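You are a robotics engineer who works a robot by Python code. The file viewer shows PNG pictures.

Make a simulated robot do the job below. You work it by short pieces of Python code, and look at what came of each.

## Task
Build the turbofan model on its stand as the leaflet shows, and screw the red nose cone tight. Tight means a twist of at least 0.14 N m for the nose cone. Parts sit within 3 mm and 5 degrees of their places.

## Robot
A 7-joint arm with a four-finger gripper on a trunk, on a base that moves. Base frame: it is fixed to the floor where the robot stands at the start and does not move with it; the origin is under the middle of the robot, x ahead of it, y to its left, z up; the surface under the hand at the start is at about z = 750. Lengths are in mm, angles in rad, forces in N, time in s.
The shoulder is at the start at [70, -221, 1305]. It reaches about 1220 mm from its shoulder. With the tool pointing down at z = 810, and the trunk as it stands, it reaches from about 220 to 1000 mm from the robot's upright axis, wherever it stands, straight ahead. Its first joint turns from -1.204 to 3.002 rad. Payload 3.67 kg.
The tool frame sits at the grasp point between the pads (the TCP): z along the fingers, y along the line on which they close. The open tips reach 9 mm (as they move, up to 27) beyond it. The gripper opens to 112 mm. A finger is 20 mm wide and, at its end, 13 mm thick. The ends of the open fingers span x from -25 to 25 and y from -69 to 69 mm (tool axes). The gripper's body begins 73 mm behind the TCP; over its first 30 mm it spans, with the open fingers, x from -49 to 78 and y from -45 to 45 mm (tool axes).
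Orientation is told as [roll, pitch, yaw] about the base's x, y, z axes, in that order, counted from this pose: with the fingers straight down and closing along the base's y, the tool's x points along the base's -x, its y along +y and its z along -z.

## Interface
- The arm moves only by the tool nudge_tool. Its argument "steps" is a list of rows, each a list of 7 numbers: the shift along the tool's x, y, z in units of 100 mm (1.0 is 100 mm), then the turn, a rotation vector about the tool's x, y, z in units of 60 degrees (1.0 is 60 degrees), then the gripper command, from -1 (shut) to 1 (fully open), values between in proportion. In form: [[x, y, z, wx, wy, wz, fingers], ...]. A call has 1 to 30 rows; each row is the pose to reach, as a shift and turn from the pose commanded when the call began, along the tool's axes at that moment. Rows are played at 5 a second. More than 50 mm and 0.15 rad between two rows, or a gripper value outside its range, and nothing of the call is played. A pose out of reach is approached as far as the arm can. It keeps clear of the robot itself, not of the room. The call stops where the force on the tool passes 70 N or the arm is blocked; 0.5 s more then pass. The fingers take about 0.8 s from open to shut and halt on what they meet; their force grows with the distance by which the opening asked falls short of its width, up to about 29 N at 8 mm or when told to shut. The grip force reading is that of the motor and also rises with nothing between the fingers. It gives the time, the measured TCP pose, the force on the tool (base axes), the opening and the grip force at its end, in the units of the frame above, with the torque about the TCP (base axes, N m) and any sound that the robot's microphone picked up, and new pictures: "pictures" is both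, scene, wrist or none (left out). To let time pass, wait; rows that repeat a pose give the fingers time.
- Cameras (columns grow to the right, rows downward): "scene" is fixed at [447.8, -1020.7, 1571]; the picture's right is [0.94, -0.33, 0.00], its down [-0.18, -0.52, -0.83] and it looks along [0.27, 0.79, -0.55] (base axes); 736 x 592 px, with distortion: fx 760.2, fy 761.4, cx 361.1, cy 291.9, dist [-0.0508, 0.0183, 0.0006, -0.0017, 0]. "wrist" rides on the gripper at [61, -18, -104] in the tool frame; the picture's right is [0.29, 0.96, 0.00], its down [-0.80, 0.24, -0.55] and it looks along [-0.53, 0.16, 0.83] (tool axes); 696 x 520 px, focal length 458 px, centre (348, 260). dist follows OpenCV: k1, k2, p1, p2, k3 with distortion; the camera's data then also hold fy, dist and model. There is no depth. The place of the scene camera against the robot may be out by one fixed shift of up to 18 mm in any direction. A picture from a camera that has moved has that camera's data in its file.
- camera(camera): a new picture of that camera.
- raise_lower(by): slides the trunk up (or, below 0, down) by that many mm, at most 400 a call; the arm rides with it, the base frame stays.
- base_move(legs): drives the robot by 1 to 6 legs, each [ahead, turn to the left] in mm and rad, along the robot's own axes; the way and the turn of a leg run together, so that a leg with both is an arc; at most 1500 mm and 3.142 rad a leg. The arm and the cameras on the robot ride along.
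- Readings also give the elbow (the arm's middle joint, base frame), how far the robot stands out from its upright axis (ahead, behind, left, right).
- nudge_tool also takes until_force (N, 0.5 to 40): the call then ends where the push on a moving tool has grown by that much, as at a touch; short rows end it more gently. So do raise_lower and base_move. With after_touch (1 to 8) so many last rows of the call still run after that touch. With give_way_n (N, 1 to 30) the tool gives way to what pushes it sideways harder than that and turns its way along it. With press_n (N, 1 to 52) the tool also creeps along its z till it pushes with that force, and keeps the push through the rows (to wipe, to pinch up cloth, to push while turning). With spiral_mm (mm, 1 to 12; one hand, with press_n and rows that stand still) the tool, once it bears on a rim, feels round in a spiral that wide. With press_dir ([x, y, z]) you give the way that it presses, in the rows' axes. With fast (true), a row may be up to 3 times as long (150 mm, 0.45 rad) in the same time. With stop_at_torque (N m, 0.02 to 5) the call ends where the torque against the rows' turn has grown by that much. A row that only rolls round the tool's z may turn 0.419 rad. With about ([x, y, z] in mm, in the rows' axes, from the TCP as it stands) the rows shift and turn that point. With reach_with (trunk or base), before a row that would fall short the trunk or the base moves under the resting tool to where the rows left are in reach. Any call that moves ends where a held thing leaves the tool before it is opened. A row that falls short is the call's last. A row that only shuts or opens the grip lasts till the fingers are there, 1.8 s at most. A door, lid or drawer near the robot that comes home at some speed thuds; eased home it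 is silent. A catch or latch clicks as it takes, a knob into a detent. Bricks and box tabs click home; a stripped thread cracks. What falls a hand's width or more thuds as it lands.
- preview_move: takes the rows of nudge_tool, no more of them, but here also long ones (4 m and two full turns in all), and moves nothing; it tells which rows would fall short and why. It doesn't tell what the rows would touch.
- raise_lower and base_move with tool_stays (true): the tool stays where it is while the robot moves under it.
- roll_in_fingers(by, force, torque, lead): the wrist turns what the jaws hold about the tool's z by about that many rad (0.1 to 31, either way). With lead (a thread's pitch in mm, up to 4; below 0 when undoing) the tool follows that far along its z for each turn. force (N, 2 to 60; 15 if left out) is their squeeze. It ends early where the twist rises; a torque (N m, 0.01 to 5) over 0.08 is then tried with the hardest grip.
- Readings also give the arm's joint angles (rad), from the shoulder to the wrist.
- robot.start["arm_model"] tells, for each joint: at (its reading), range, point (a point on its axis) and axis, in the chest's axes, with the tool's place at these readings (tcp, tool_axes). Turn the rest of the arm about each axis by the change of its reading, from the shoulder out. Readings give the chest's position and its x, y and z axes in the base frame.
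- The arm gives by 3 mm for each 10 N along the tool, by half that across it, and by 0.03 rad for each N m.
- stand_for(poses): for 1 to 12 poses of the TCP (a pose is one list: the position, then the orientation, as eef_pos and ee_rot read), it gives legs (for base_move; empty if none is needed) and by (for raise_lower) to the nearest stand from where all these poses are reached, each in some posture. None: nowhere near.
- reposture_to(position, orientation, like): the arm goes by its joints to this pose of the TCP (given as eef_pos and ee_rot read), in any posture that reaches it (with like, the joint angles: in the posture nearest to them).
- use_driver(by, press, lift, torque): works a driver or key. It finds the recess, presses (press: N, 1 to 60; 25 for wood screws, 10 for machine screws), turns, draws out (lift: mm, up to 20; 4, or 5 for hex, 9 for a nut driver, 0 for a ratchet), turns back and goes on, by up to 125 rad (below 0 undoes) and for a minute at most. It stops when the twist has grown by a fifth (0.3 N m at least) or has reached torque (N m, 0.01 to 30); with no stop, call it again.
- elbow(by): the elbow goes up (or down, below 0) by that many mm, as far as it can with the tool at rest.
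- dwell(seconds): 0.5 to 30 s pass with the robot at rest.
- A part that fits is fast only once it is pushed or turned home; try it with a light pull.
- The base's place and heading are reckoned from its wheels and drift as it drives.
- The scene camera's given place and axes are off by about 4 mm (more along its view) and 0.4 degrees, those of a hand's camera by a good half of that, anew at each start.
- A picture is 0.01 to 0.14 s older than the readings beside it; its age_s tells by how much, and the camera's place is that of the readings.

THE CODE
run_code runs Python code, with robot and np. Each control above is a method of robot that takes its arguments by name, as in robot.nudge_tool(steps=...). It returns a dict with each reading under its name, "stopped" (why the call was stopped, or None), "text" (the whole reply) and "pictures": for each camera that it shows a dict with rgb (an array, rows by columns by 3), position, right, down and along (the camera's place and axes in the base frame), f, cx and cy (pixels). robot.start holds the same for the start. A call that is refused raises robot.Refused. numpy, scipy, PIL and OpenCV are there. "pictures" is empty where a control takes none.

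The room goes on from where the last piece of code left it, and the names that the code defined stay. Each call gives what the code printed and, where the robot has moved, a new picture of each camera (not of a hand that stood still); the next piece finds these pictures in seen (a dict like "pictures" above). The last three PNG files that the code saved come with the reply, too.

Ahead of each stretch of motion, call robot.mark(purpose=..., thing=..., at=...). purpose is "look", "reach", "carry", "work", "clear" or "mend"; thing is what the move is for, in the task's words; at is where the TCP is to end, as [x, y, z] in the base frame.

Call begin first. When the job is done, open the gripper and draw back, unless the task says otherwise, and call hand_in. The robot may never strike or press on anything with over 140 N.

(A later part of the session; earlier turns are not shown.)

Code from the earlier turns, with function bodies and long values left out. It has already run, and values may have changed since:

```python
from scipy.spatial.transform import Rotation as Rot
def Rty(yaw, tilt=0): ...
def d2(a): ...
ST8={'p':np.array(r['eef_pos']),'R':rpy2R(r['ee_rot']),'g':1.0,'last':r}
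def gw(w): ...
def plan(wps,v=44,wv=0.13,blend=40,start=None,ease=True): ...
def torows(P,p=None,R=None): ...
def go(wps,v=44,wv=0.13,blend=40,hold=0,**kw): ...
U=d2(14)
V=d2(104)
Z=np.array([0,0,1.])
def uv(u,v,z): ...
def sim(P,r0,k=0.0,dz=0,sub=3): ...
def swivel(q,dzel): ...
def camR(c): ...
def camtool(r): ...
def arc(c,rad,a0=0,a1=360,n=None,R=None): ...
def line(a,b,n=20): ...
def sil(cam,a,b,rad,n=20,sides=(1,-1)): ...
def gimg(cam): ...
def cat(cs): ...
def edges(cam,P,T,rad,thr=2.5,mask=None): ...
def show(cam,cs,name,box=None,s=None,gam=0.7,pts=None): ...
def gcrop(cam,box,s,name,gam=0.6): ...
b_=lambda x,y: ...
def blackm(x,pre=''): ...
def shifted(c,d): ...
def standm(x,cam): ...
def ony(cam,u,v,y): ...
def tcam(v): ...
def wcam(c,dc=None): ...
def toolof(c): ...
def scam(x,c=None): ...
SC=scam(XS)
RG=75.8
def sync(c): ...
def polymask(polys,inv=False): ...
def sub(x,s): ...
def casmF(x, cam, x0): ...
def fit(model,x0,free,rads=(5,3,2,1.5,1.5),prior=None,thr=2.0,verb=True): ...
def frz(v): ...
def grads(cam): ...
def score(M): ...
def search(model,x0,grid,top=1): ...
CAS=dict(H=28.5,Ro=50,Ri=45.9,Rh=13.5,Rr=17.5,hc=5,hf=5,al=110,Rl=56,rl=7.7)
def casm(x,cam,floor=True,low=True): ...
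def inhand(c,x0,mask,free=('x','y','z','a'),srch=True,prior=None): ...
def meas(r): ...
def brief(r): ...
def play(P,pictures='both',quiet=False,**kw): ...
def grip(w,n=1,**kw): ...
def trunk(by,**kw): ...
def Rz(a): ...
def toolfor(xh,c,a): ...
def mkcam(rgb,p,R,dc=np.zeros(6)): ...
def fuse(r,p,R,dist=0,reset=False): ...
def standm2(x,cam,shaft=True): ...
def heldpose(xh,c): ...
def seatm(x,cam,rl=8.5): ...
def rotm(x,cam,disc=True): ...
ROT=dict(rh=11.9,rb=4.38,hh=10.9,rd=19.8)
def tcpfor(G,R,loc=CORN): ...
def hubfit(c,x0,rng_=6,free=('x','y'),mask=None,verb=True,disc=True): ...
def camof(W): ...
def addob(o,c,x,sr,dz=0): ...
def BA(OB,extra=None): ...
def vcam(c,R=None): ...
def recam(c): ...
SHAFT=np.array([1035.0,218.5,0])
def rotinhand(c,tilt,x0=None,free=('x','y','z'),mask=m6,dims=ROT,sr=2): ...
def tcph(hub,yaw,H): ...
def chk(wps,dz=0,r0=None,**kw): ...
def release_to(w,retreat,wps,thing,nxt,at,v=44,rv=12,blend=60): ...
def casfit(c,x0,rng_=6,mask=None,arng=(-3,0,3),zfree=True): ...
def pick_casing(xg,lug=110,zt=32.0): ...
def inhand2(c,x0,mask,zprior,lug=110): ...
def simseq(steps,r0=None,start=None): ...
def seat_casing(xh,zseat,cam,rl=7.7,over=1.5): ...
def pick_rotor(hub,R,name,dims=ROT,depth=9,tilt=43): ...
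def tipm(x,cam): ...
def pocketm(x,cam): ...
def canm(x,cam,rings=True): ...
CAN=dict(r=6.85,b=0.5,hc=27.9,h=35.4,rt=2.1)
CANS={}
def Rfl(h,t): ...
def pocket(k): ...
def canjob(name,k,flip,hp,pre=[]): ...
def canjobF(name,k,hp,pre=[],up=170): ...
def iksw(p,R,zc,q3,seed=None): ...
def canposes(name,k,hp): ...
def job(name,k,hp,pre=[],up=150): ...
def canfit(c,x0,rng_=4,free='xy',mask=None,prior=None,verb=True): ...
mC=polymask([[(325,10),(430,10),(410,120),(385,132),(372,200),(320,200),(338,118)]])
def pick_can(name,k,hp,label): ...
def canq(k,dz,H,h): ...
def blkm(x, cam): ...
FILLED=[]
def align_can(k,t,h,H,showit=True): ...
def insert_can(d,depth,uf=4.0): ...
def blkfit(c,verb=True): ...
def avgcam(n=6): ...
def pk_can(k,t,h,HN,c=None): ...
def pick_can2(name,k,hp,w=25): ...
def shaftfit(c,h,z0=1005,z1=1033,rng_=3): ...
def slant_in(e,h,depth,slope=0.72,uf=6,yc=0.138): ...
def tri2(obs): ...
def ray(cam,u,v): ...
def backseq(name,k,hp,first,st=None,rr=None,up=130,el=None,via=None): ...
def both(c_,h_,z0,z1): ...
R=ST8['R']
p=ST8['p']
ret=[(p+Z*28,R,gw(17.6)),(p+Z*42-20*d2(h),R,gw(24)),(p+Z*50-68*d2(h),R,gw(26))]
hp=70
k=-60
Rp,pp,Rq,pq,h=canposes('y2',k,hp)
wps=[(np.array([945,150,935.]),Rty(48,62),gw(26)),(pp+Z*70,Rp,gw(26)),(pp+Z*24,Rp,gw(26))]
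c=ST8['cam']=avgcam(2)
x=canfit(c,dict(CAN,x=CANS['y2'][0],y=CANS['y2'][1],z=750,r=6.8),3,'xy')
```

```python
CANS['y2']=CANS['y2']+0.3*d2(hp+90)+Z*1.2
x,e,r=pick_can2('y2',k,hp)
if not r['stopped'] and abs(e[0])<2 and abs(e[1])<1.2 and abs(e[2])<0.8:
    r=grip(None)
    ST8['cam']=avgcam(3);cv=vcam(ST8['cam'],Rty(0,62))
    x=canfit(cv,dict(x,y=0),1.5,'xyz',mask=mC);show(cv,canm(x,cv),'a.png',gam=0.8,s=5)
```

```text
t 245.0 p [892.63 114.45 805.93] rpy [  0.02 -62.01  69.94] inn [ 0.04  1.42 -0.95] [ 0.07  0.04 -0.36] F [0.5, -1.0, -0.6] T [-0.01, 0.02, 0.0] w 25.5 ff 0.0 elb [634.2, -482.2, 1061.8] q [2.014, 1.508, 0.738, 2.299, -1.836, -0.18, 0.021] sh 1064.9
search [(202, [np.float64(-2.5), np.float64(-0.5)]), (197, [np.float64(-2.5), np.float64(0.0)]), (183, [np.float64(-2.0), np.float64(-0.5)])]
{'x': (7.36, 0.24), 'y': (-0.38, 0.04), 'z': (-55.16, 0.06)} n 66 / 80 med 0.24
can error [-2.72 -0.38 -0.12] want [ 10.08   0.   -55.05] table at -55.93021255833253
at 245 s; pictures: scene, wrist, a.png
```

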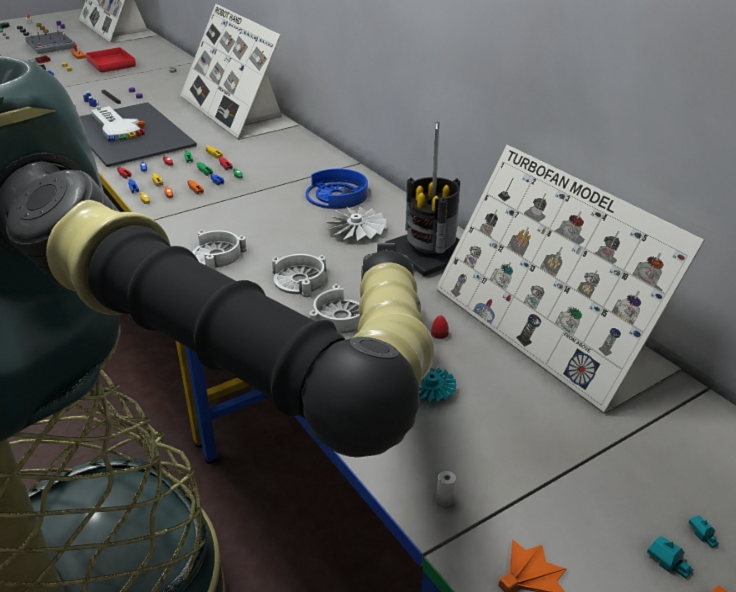

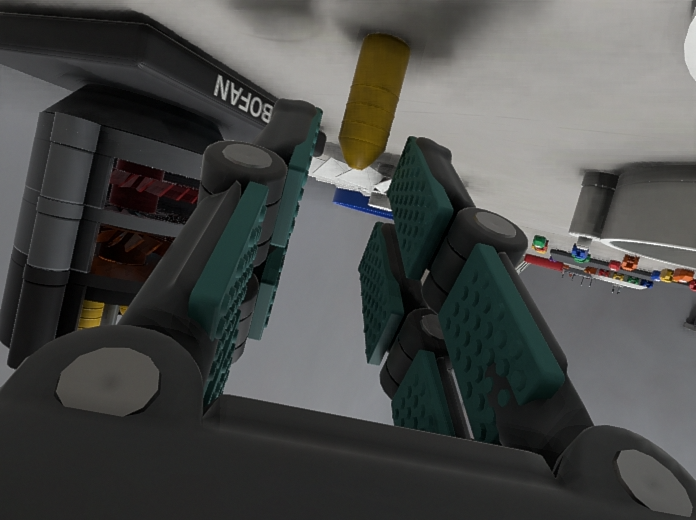

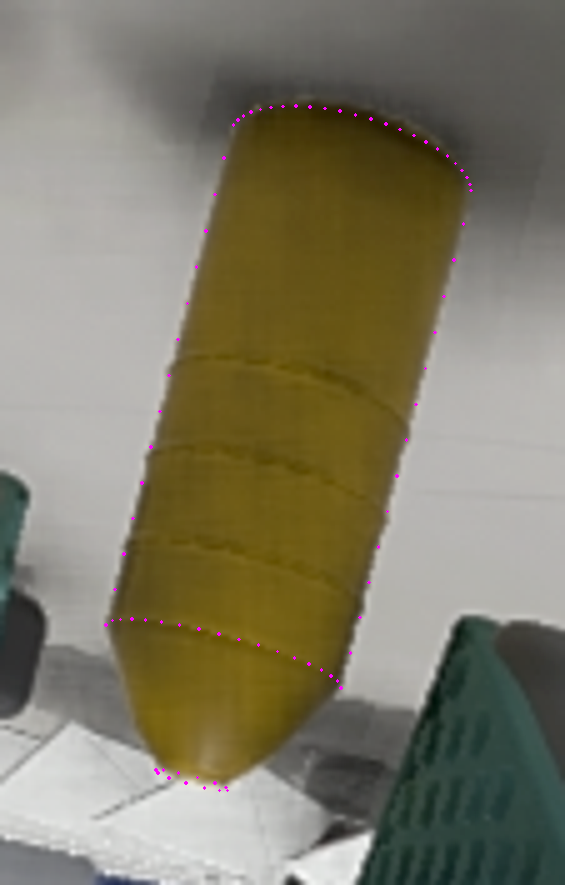

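```python
pn=ST8['p']-0.7*d2(hp);r=play([(pn,ST8['R'],gw(22)),(pn,ST8['R'],-1.0)],pictures='none',quiet=True);r=grip(None)
assert 13<r['grip_width']<15
HC=np.array([10.0,0.0,-55.8]);Rq=Rty(h,62)
top=canq(k,178,HC,h);print(h,top)
robot.mark(purpose="carry",thing="yellow can 6",at=canq(k,-3.5,HC,h).tolist())
trunk(90)
c=ST8['cam']=avgcam(3);cv=vcam(c,Rty(0,62))
y=canfit(cv,dict(CAN,x=8.0,y=-0.2,z=-55.2,r=6.7),1.5,['x','y','z'],mask=mC);show(cv,canm(y,cv),'a.png',gam=0.8,s=5)
for via in ([(np.array([960,175,1075.]),Rty(25,45),None),(top-25*U+Z*8,Rty(-20,48),None)],[(np.array([970,175,1080.]),Rty(20,38),None)],[(top-20*U-10*V,Rty(20,62),None)]):
    wps=via+[(top,Rq,None)]
    chk(wps,blend=60)
    P=plan(wps,blend=60);P+=plan([(canq(k,142,HC,h),Rq,None)],v=12,start=P[-1])
    pv=robot.preview_move(steps=torows(P));print(pv['text'])
```

```text
t 246.1 p [892.52 114.3  805.96] rpy [  0.08 -62.03  69.79] inn [-0.    1.32  0.08] [ 0.12  0.1  -0.32] F [0.0, -0.3, -0.6] T [-0.01, -0.01, 0.03] w 13.8 ff 27.9 elb [634.2, -482.2, 1061.8] q [2.014, 1.508, 0.737, 2.297, -1.829, -0.178, 0.014] sh 1064.9
   > mean force: [-0.16, -0.14, 0.46]
-47 [1049.32  203.14 1099.9 ]
t 247.7 p [892.46 114.31 896.09] rpy [  0.13 -62.04  69.72] inn [-0.2   0.05  0.44] [ 0.15  0.1  -0.2 ] F [0.7, -0.4, 0.1] T [0.01, -0.01, -0.01] w 13.8 ff 28.7 elb [637.2, -482.5, 1151.9] q [2.019, 1.508, 0.728, 2.299, -1.834, -0.176, 0.017] sh 1154.2
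search [(200, [1.5, 0.0]), (196, [1.5, 0.5]), (194, [1.0, 0.0])]
{'x': (8.71, 0.23), 'y': (-0.19, 0.04), 'z': (-54.9, 0.08)} n 58 / 80 med 0.26
18 rows; elbow max (786, -336, 1357) min (504, -622, 1156) end (799, -308, 1356) q [ 2.07  0.57  1.02  1.85 -2.   -1.99  2.29] margins [0.81 0.97 1.46 0.12 0.53 0.02 0.71] err 0.0
every row is in reach
19 rows; elbow max (786, -330, 1363) min (504, -622, 1156) end (798, -305, 1362) q [ 2.09  0.56  1.    1.85 -1.99 -1.97  2.3 ] margins [0.78 0.96 1.5  0.14 0.59 0.03 0.7 ] err 0.0
every row is in reach
17 rows; elbow max (807, -321, 1326) min (506, -622, 1156) end (807, -321, 1326) q [ 2.    0.6   1.11  1.85 -2.07 -2.01  2.25] margins [0.97 1.   1.34 0.16 0.26 0.   0.75] err 12.4
every row is in reach
at 248 s; pictures: scene, wrist, a.png
```

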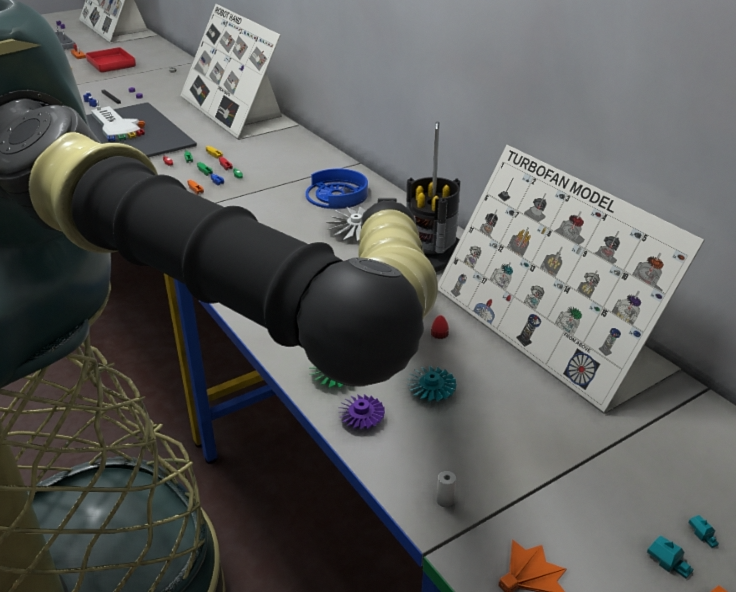

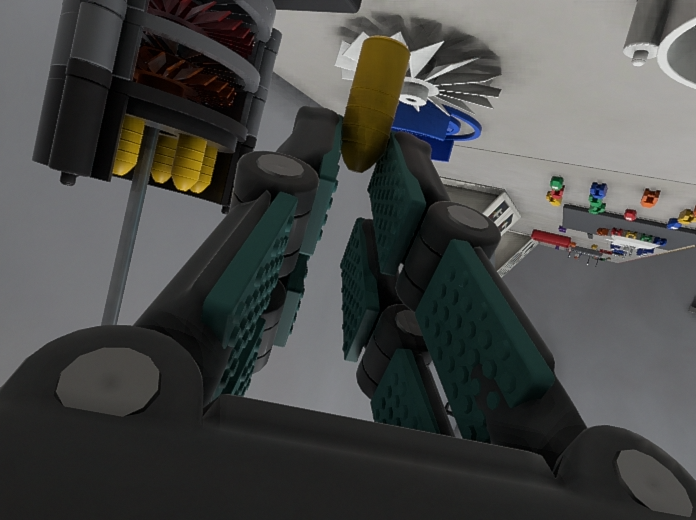

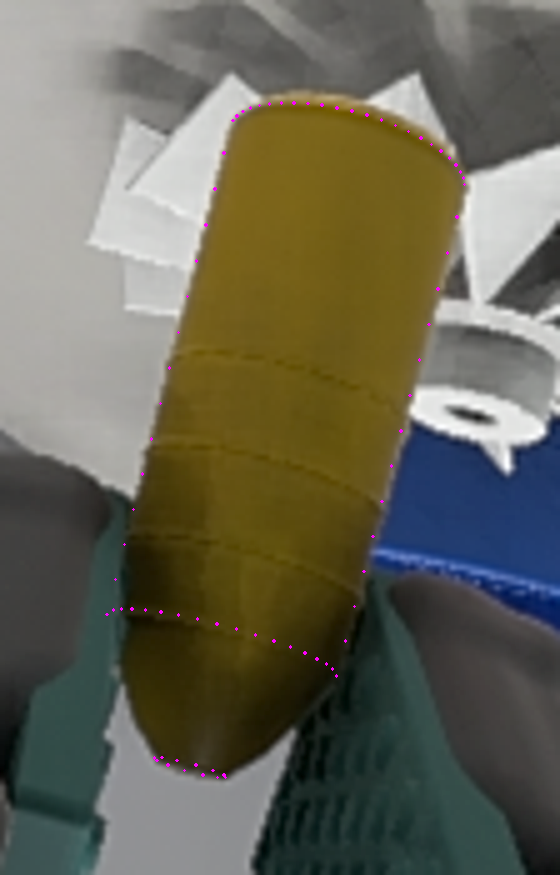

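```python
HC=np.array([9.8,-0.03,-55.3]);top=canq(k,178,HC,h)+np.array([0.6,0.6,0])
wps=[(np.array([960,175,1075.]),Rty(25,42),None),(top-25*U+Z*10,Rty(-20,45),None),(top,Rq,None)]
chk(wps,blend=60)
P=plan(wps,blend=60);P+=plan([(top-Z*36,Rq,None)],v=12,start=P[-1])
r=play(P)
c=ST8['cam']=avgcam(3)
x,mod,e=shaftfit(c,h,1010,1033)
cv=vcam(c,Rty(0,62))
y=canfit(cv,dict(CAN,x=8.0,y=-0.2,z=-54.6,r=6.7),0,['x','y','z'],mask=mC)
show(c,mod(x)[0][1],'a.png',box=(280,0,480,200),s=5,gam=0.8)
```

```text
19 rows; elbow max (784, -330, 1368) min (504, -622, 1156) end (797, -302, 1367) q [ 2.1   0.55  0.98  1.85 -1.98 -1.96  2.3 ] margins [0.79 0.95 1.48 0.13 0.57 0.05 0.7 ] err 0.0
t 252.9 p [1050.15  203.67 1063.27] rpy [ -0.01 -62.02 -46.99] inn [ 0.15  0.13 -0.3 ] [-0.14 -0.05 -0.06] F [0.4, -0.4, -0.1] T [-0.02, 0.03, 0.02] w 13.8 ff 29.2 elb [809.2, -36.7, 1441.2] q [2.246, 0.386, 0.681, 1.848, -1.806, -1.709, 2.429] sh 1153.6
search [(101, [-0.0]), (85, [-0.3]), (65, [0.3])]
{'s': (-0.02, 0.03), 'r': (3.94, 0.02)} n 27 / 32 med 0.19
shaft in hand axes [-21.17  -0.98]
{'x': (7.31, 0.24), 'y': (-0.22, 0.04), 'z': (-54.57, 0.07)} n 53 / 80 med 0.25
at 253 s; pictures: scene, wrist, a.png
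```

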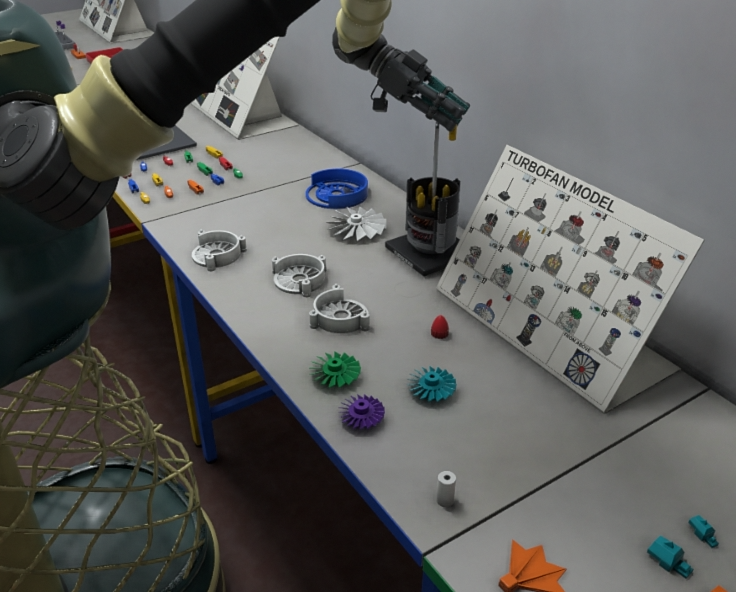

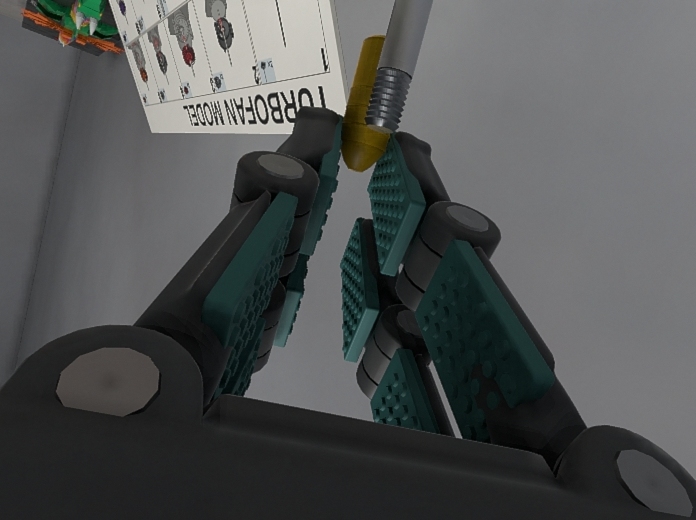

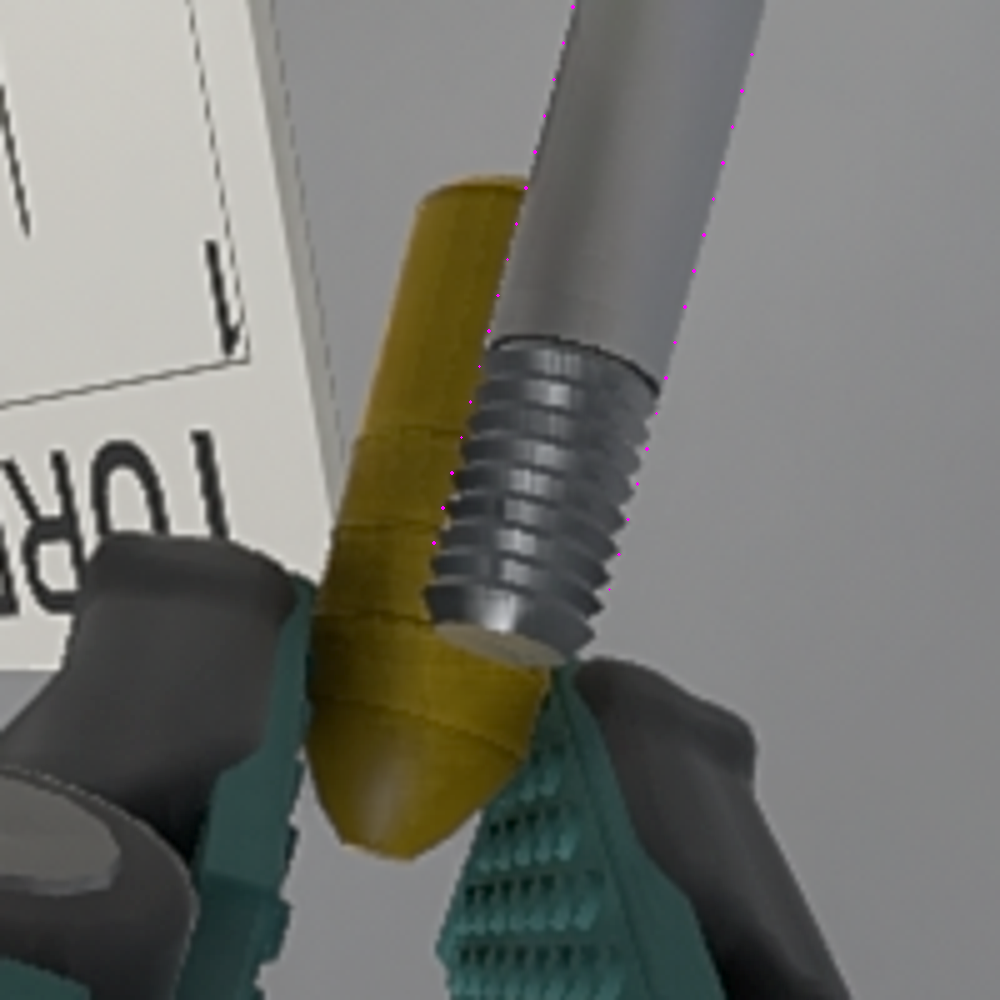

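```python
HN=np.array([9.6,0.08,-55.05])
r=trunk(-131)
c=ST8['cam']=avgcam(3)
e,pk,cb=pk_can(k,62,h,HN)
x,mq=blkfit(c,False);show(c,mq(x)[0][1]+[arc(cb,7.0,n=30)],'a.png',box=(60,0,696,260),s=2.2,gam=0.5)
xs,mod,es=shaftfit(c,h,880,950);print('black centre in hand',Rz(-h)@(np.array([x['x'],x['y'],0])-c['p']))
```

```text
t 255.1 p [1050.1   203.8   932.68] rpy [ -0.02 -62.04 -46.99] inn [-0.12  0.32  1.06] [-0.1  -0.08 -0.01] F [0.3, 0.3, 0.2] T [-0.01, 0.01, -0.02] w 13.8 ff 28.8 elb [808.1, -37.5, 1305.9] q [2.246, 0.387, 0.682, 1.85, -1.808, -1.71, 2.429] sh 1025.2
search [(438, [1.5, 1.0, 1.0]), (427, [2.0, 0.5, 1.0]), (425, [1.0, 1.0, 1.0])]
{'x': (1036.37, 0.06), 'y': (219.59, 0.03), 'z': (854.17, 0.03), 'a': (13.16, 0.03)} n 123 / 301 med 0.39
pocket-can (hand) [  0.35   0.75 -10.49]
search [(438, [1.5, 1.0, 1.0]), (427, [2.0, 0.5, 1.0]), (425, [1.0, 1.0, 1.0])]
search [(106, [0.3]), (90, [0.6]), (86, [-0.0])]
{'s': (0.3, 0.02), 'r': (3.97, 0.02)} n 32 / 32 med 0.19
shaft in hand axes [-21.05  -0.71]
black centre in hand [ -20.91    0.73 -932.68]
at 255 s; pictures: scene, wrist, a.png
```

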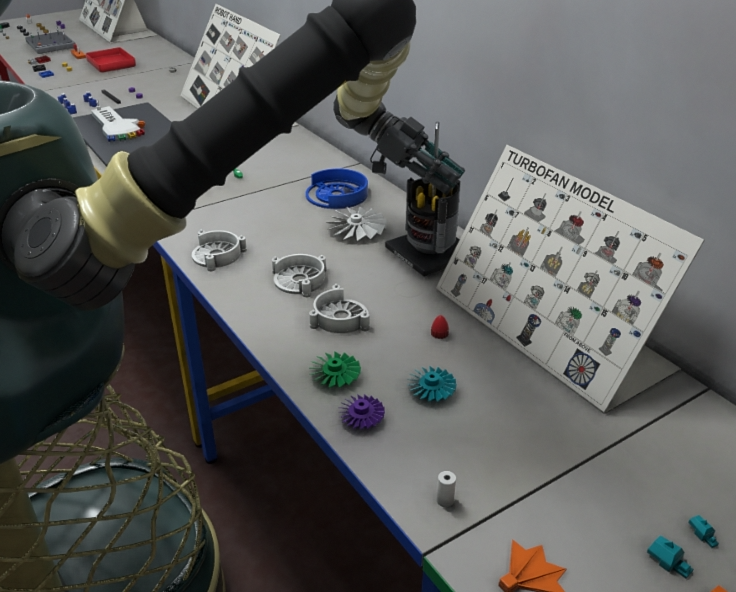

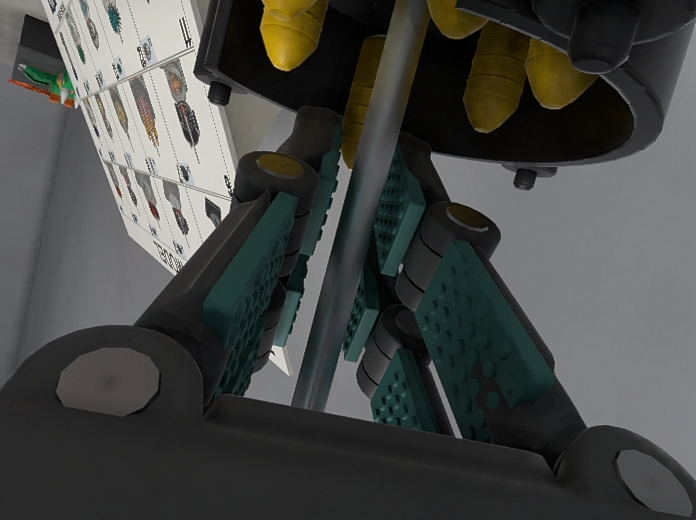

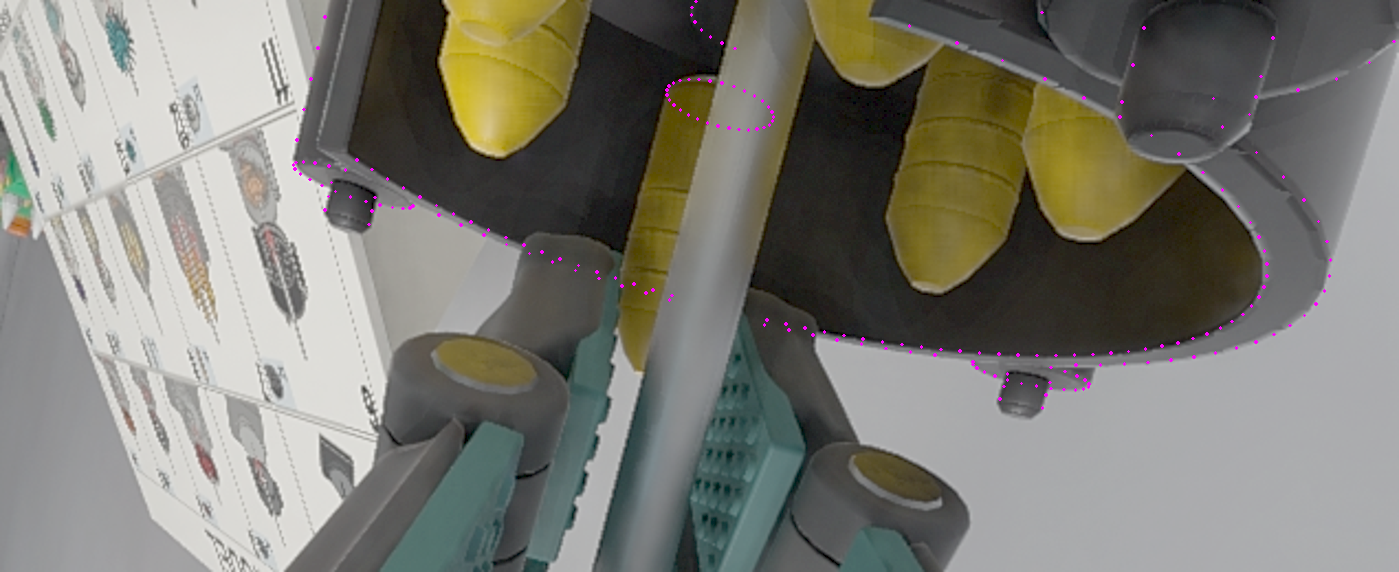

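```python
r=slant_in([0.0,0.7,-10.5],h,3.2,slope=1.1,uf=5)
```

```text
t 257.6 p [1050.55  203.97  919.07] rpy [ -0.02 -62.05 -46.99] inn [-0.2  -0.98  0.27] [-0.11 -0.1   0.03] F [-0.1, 0.2, -0.8] T [0.04, -0.01, -0.01] w 13.8 ff 28.3 elb [814.2, -30.6, 1302.4] q [2.231, 0.38, 0.672, 1.848, -1.813, -1.7, 2.449] sh 1025.1
depth 3.1153274727777216
at 258 s; pictures: scene, wrist, b.png
```

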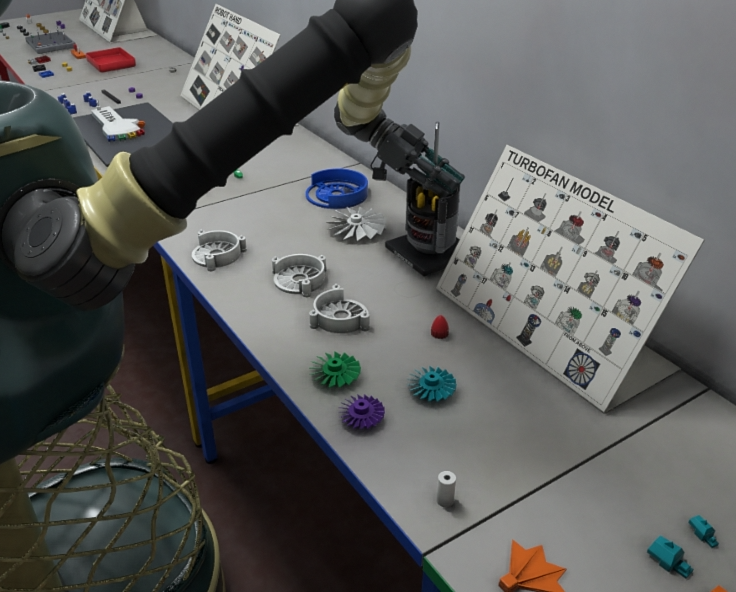

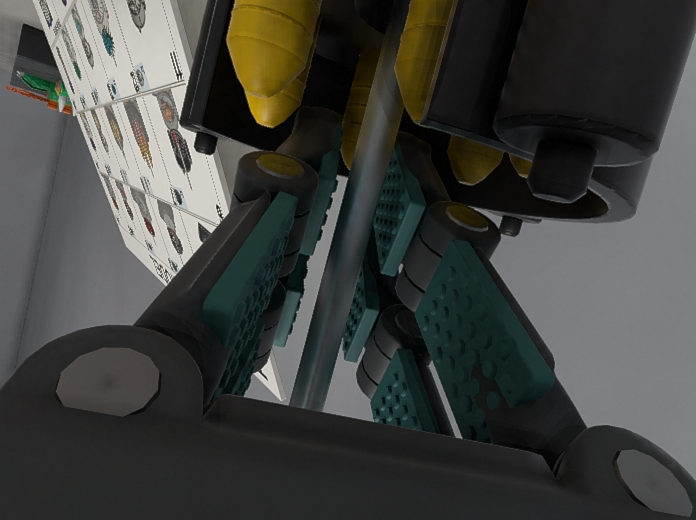

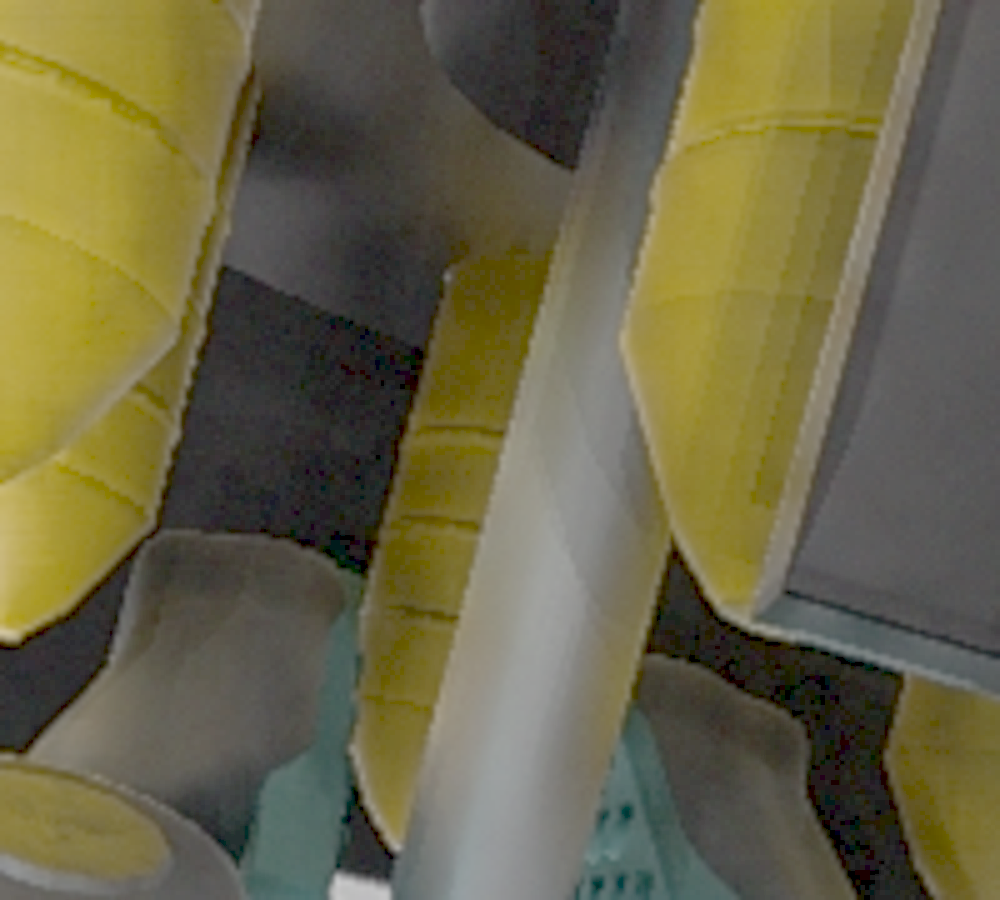

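```python
FILLED.append(-60)
print(ROT,CAS,RG)
sc=dict(SC,rgb=seen['scene']['rgb'])
gcrop(sc,(425,462,470,512),20,'a.png',0.9)
```

```text
{'rh': 11.9, 'rb': 4.38, 'hh': 10.9, 'rd': 19.8} {'H': 29, 'Ro': 50, 'Ri': 45.9, 'Rh': 13.5, 'Rr': 17.5, 'hc': 5, 'hf': 5, 'al': 110, 'Rl': 56, 'rl': 7.7} 75.8
at 258 s; pictures: a.png
```

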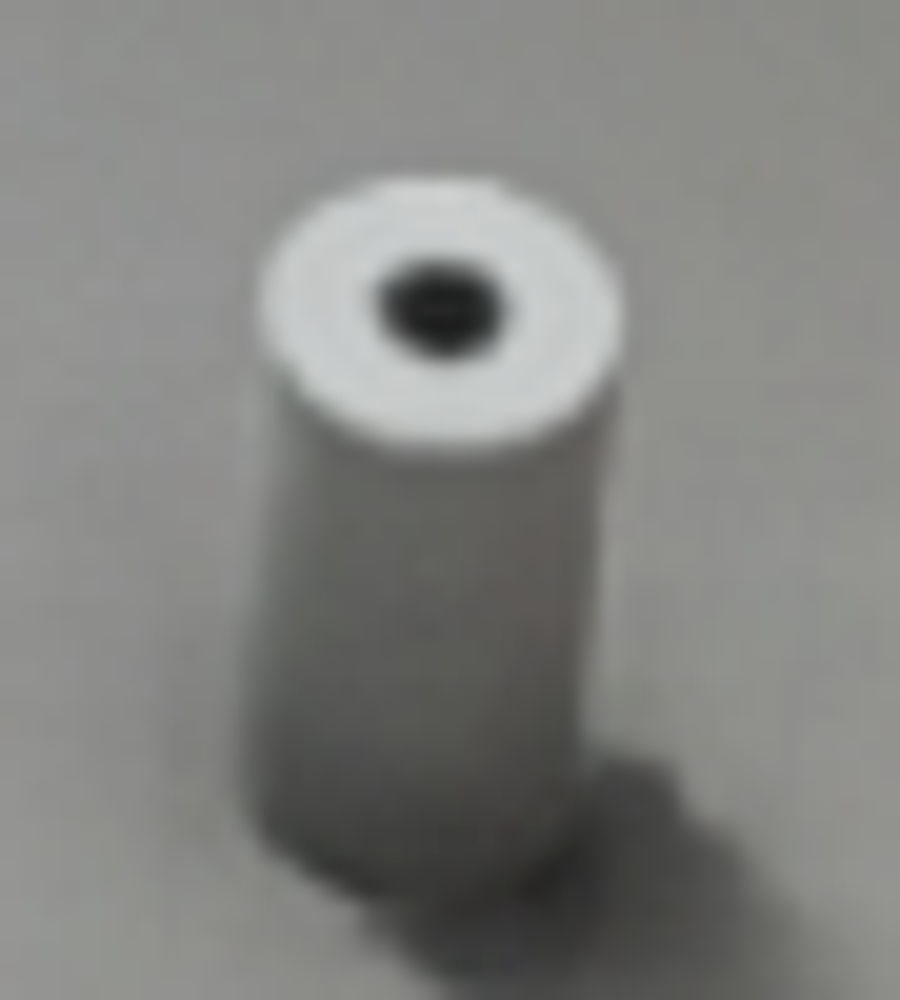

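```python
def slvm(x,cam):
    Rp=Rot.from_rotvec(np.radians([x.get('rx',0),x.get('ry',0),0])).as_matrix()
    c=np.array([x['x'],x['y'],x['z']]);w=Rp.T@(cam['position']-c);aw=np.degrees(np.arctan2(w[1],w[0]))
    cs=sil({'position':w},Z*2,Z*(x['h']-2),x['r'],14)+[arc(Z*0.3,x['r'],aw-75,aw+75,24),arc(Z*x['h'],x['r'],n=40),arc(Z*x['h'],x['rb'],n=16)]
    return [(P@Rp.T+c,T@Rp.T) for P,T in cs]
SLV=dict(r=12,h=45,rb=4.4,x=794,y=-397,z=750)
sc=dict(SC,rgb=np.mean([robot.camera(camera='scene')['pictures']['scene']['rgb'] for i in range(4)],0).astype(np.uint8))
mod=lambda x:[(sc,slvm(x,sc))]
x=search(mod,SLV,{'x':np.arange(-8,8.1,1),'y':np.arange(-8,8.1,1)});x=fit(mod,x,['x','y','h','r'],rads=(2,1.5,1.2));show(sc,slvm(x,sc),'a.png',s=12,gam=1);SLV=x
S=np.array([SLV['x']-4,SLV['y']+4,750.]);print(S@U,S@V)
R=ST8['R'];p=ST8['p']
ret=[(p+Z*28,R,gw(17.6)),(p+Z*42-20*d2(h),R,gw(24)),(p+Z*50-68*d2(h),R,gw(26))]
for hp_ in (60,80,100):
    Rp=Rty(hp_,43);pp=tcpfor(S+Z*36,Rp);print(hp_,pp)
    wps=[(uv(930,10,985),Rty(-25,25),gw(30)),(uv(880,-250,950),Rty(25,20),gw(36)),(pp+Z*80+20*d2(hp_),Rp,gw(42)),(pp+Z*28,Rp,gw(42))]
    simseq([('go',ret+wps)])
    simseq([('elbow',-120),('go',ret+wps)])
```

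```text
search [(334, [1.0, 5.0]), (333, [0.0, 5.0]), (328, [1.0, 6.0])]
{'x': (793.73, 0.19), 'y': (-392.86, 0.35), 'h': (45.1, 0.45), 'r': (11.71, 0.11)} n 100 / 108 med 0.17
672.198215546079 -568.361662140419
60 [ 789.84 -388.68  822.43]
26 rows; elbow max (747, -263, 1340) min (215, -523, 723) end (215, -523, 723) q [ 2.53  2.41  1.35  2.02 -1.38 -1.81 -0.81] margins [0.38 0.16 1.2  0.2  1.07 0.18 0.56] err 0.0
elbow -120 [ 1.97  0.58  1.05  1.85 -2.08 -2.01  2.32] 1184.0
26 rows; elbow max (801, -291, 1237) min (152, -549, 806) end (152, -549, 806) q [ 2.24  2.37  1.39  2.02 -1.26 -1.58 -0.86] margins [0.72 0.2  1.13 0.2  0.81 0.   0.63] err 5.7
80 [ 789.77 -388.65  822.43]
26 rows; elbow max (747, -262, 1340) min (242, -548, 747) end (242, -548, 747) q [ 2.54  2.33  1.29  1.91 -1.25 -1.96 -1.06] margins [0.38 0.24 1.26 0.21 1.07 0.04 0.56] err 0.0
elbow -120 [ 1.97  0.58  1.05  1.85 -2.08 -2.01  2.32] 1184.0
26 rows; elbow max (801, -291, 1237) min (186, -574, 828) end (186, -574, 828) q [ 2.23  2.27  1.35  1.91 -1.13 -1.75 -1.15] margins [0.72 0.29 1.16 0.21 0.81 0.   0.63] err 5.7
100 [ 789.69 -388.65  822.43]
28 rows; elbow max (747, -264, 1340) min (295, -584, 791) end (245, -585, 812) q [ 2.39  2.2   1.25  1.82 -1.11 -2.01 -1.35] margins [0.38 0.36 1.29 0.22 1.07 0.   0.56] err 10.4
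elbow -120 [ 1.97  0.58  1.05  1.85 -2.08 -2.01  2.32] 1184.0
28 rows; elbow max (801, -292, 1237) min (223, -597, 857) end (223, -597, 857) q [ 2.22  2.17  1.3   1.82 -1.06 -1.91 -1.41] margins [0.73 0.39 1.2  0.22 0.81 0.   0.63] err 5.8
at 258 s; pictures: a.png
```

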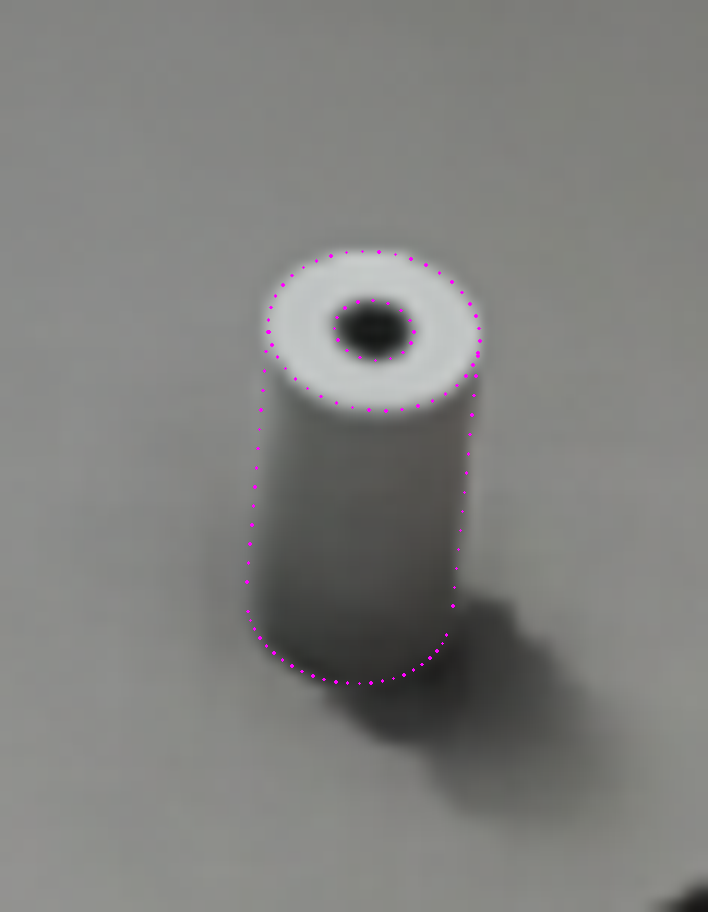

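```python
for hp_ in (5,20,35,50):
    Rp=Rty(hp_,43);pp=tcpfor(S+Z*36,Rp);print('== hp',hp_)
    wps=[(uv(930,10,990),Rty(-25,28),gw(30)),(uv(890,-250,970),Rty(hp_*0.4,22),gw(36)),(pp+Z*80+20*d2(hp_),Rp,gw(42)),(pp+Z*28,Rp,gw(42))]
    Rq=Rty(13,43);top=tcpfor(SHAFT+Z*(1046+36),Rq)
    simseq([('go',ret+wps),('go',[(pp,Rp,None)]),('trunk',150),('go',[(uv(900,-300,1130),Rty(hp_*0.7+4,35),None),(top-40*U+Z*10,Rq,None),(top,Rq,None)]),('trunk',-170)])
```

```text
== hp 5
25 rows; elbow max (744, -266, 1342) min (173, -477, 689) end (173, -477, 689) q [ 2.51  2.55  1.35  2.35 -1.97 -1.59  0.04] margins [0.32 0.02 1.19 0.1  0.89 0.23 0.56] err 0.0
1 rows; elbow max (164, -470, 687) min (164, -470, 687) end (164, -470, 687) q [ 2.49  2.57  1.31  2.35 -2.01 -1.53  0.02] margins [0.47 0.   1.25 0.17 0.86 0.47 2.99] err 10.4
trunk 150 elbow z 837.0
18 rows; elbow max (688, -459, 1393) min (168, -477, 842) end (695, -454, 1392) q [ 2.29  0.87  0.92  2.09 -1.99 -1.13  1.48] margins [0.35 0.02 1.28 0.08 0.83 0.38 1.5 ] err 0.0
trunk -170 elbow z 1222.0
== hp 20
25 rows; elbow max (744, -265, 1342) min (182, -480, 688) end (182, -480, 688) q [ 2.53  2.53  1.38  2.27 -1.78 -1.62 -0.22] margins [0.32 0.03 1.17 0.13 1.03 0.26 0.56] err 0.0
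1 rows; elbow max (172, -468, 681) min (172, -468, 681) end (172, -468, 681) q [ 2.52  2.57  1.34  2.26 -1.81 -1.57 -0.25] margins [0.45 0.   1.23 0.25 1.05 0.43 2.75] err 4.4
trunk 150 elbow z 831.0
18 rows; elbow max (688, -459, 1394) min (178, -478, 838) end (695, -453, 1392) q [ 2.29  0.87  0.92  2.09 -1.99 -1.12  1.48] margins [0.35 0.03 1.25 0.13 0.87 0.42 1.51] err 0.0
trunk -170 elbow z 1222.0
== hp 35
25 rows; elbow max (745, -264, 1342) min (195, -492, 694) end (195, -492, 694) q [ 2.54  2.5   1.38  2.18 -1.62 -1.68 -0.46] margins [0.33 0.06 1.17 0.16 1.07 0.25 0.56] err 0.0
1 rows; elbow max (183, -478, 685) min (183, -478, 685) end (183, -478, 685) q [ 2.53  2.54  1.35  2.17 -1.64 -1.64 -0.5 ] margins [0.43 0.03 1.22 0.34 1.22 0.36 2.51] err 0.0
trunk 150 elbow z 835.0
18 rows; elbow max (688, -459, 1393) min (190, -488, 843) end (695, -454, 1391) q [ 2.29  0.87  0.92  2.09 -1.99 -1.13  1.48] margins [0.36 0.06 1.24 0.18 0.87 0.38 1.51] err 0.0
trunk -170 elbow z 1221.0
== hp 50
25 rows; elbow max (745, -265, 1342) min (209, -508, 707) end (209, -508, 707) q [ 2.55  2.45  1.36  2.08 -1.47 -1.76 -0.67] margins [0.34 0.11 1.19 0.19 1.07 0.22 0.56] err 0.0
1 rows; elbow max (198, -496, 698) min (198, -496, 698) end (198, -496, 698) q [ 2.54  2.49  1.33  2.08 -1.5  -1.73 -0.71] margins [0.43 0.08 1.23 0.43 1.36 0.28 2.29] err 0.0
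trunk 150 elbow z 848.0
18 rows; elbow max (689, -460, 1392) min (204, -505, 855) end (695, -454, 1390) q [ 2.28  0.88  0.93  2.09 -1.99 -1.13  1.47] margins [0.37 0.1  1.25 0.24 0.87 0.3  1.51] err 0.0
trunk -170 elbow z 1220.0
at 258 s; pictures: none, as the robot has not moved
```

```python
hp=45;Rp=Rty(hp,43);pp=tcpfor(S+Z*36,Rp)
w1=[(uv(935,0,990),Rty(-20,30),gw(32))]
w2=[(uv(880,-270,960),Rty(20,25),gw(38)),(pp+Z*80+20*d2(hp),Rp,gw(42)),(pp+Z*28,Rp,gw(42))]
simseq([('go',ret+w1),('elbow',-150),('go',w2),('go',[(pp,Rp,None)]),('trunk',150),('go',[(uv(900,-300,1130),Rty(35,35),None),(top-40*U+Z*10,Rq,None),(top,Rq,None)]),('trunk',-170)])
r=release_to(17.6,ret,w1,"yellow can 6","white sleeve",pp,rv=11,blend=50)
```

```text
10 rows; elbow max (748, -253, 1343) min (776, -231, 1314) end (701, -376, 1322) q [ 2.4   0.68  0.94  2.14 -1.54 -1.45  2.03] margins [0.57 0.72 1.62 0.37 1.06 0.24 0.55] err 0.0
elbow -150 [ 1.97  0.81  1.45  2.14 -1.72 -1.81  2.01] 1171.0
17 rows; elbow max (745, -440, 1164) min (108, -540, 836) end (108, -540, 836) q [ 2.1   2.41  1.44  2.11 -1.34 -1.37 -0.65] margins [0.86 0.15 1.06 0.17 1.11 0.22 1.07] err 0.0
1 rows; elbow max (102, -533, 829) min (102, -533, 829) end (102, -533, 829) q [ 2.11  2.43  1.38  2.11 -1.36 -1.33 -0.69] margins [0.86 0.13 1.18 0.4  1.5  0.67 2.32] err 0.0
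trunk 150 elbow z 979.0
18 rows; elbow max (714, -484, 1286) min (111, -542, 987) end (720, -479, 1284) q [ 1.94  0.97  1.35  2.09 -2.08 -1.34  1.36] margins [0.87 0.16 1.15 0.22 0.78 0.62 1.63] err 0.0
trunk -170 elbow z 1114.0
t 258.2 p [1050.52  203.95  919.11] rpy [ -0.02 -62.07 -46.99] inn [-0.15 -0.07  0.23] [-0.08 -0.08 -0.03] F [-0.1, 0.4, -0.2] T [0.01, 0.0, 0.01] w 17.7 ff 0.0 elb [814.2, -30.6, 1302.4] q [2.231, 0.38, 0.672, 1.848, -1.813, -1.7, 2.449] sh 1025.1
   > mean force: [-0.68, -0.05, 0.51]
t 262.2 p [907.04 226.13 990.01] rpy [  0.03 -30.02 -20.  ] inn [-0.51 -0.19  0.02] [ 0.13 -0.19  0.13] F [-0.3, -0.4, -0.6] T [-0.04, 0.02, 0.02] w 31.3 ff 0.0 elb [754.1, -185.3, 1344.7] q [2.463, 0.649, 0.867, 2.145, -1.517, -1.384, 2.03] sh 1025.1
at 262 s; pictures: scene, wrist
```

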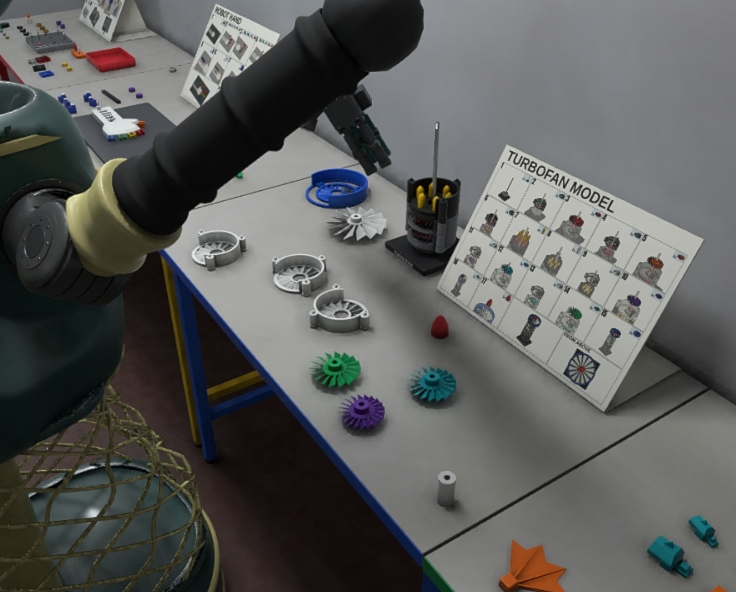

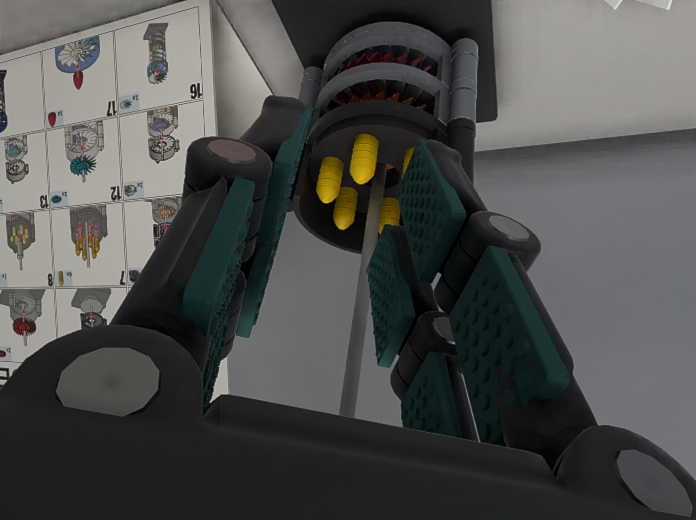

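```python
c=ST8['cam']=avgcam(3);x,mq=blkfit(c)
cs=[]
for kk in range(0,360,60):
    pk_=np.array([x['x'],x['y'],x['z']+6])+31*d2(x['a']+kk);cs+=[arc(pk_+Z*34.9,2.0,n=10)]+sil(c,pk_+Z*8,pk_+Z*28,6.8,6)
show(c,cs,'b.png',box=(290,110,440,260),s=6,gam=0.6)
r=robot.elbow(by=-150);fuse(r,ST8['p'],ST8['R']);brief(r)
chk(w2,blend=80)
r=go(w2,blend=80)
c=ST8['cam']=avgcam(2)
mod=lambda x:[(c,slvm(x,c))]
x=search(mod,dict(SLV,x=S[0],y=S[1],r=11.9,h=45),{'x':np.arange(-6,6.1,.75),'y':np.arange(-6,6.1,.75)});x=fit(mod,x,['x','y','r'],rads=(2,1.5,1.2),thr=1);show(c,slvm(x,c),'a.png',s=5,gam=1)
```

```text
search [(94, [-1.0, 0.5, -1.5]), (91, [-2.0, 0.0, -0.5]), (91, [-2.0, -0.5, -1.0])]
{'x': (1033.93, 1.87), 'y': (218.85, 0.3), 'z': (851.17, 1.93), 'a': (12.86, 0.94)} n 31 / 337 med 0.23
t 264.1 p [906.71 226.16 990.12] rpy [  0.04 -30.03 -20.  ] inn [-1.74  0.17  0.59] [ 0.08 -0.16  0.02] F [-0.2, 0.5, -0.7] T [-0.01, 0.03, 0.01] w 31.3 ff 0.0 elb [831.0, -213.6, 1190.0] q [2.037, 0.803, 1.382, 2.145, -1.691, -1.765, 2.018] sh 1021.6
17 rows; elbow max (739, -439, 1182) min (120, -536, 810) end (120, -536, 810) q [ 2.17  2.42  1.43  2.12 -1.36 -1.43 -0.64] margins [0.79 0.15 1.08 0.17 1.12 0.27 1.07] err 0.0
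t 267.9 p [ 790.03 -389.16  849.68] rpy [  0.   -43.01  45.  ] inn [ 0.2  -0.58 -0.98] [ 0.04 -0.04 -0.  ] F [0.1, 0.1, -0.1] T [-0.02, -0.03, 0.03] w 41.6 ff 0.1 elb [257.0, -480.2, 788.6] q [2.251, 2.429, 1.41, 2.112, -1.395, -1.485, -0.634] sh 1024.7
search [(218, [np.float64(0.8), np.float64(0.8)]), (216, [np.float64(1.5), np.float64(0.8)]), (198, [np.float64(0.8), np.float64(0.0)])]
{'x': (790.55, 0.04), 'y': (-388.65, 0.04), 'r': (12.03, 0.03)} n 68 / 108 med 0.2
at 268 s; pictures: scene, wrist, b.png, a.png
```

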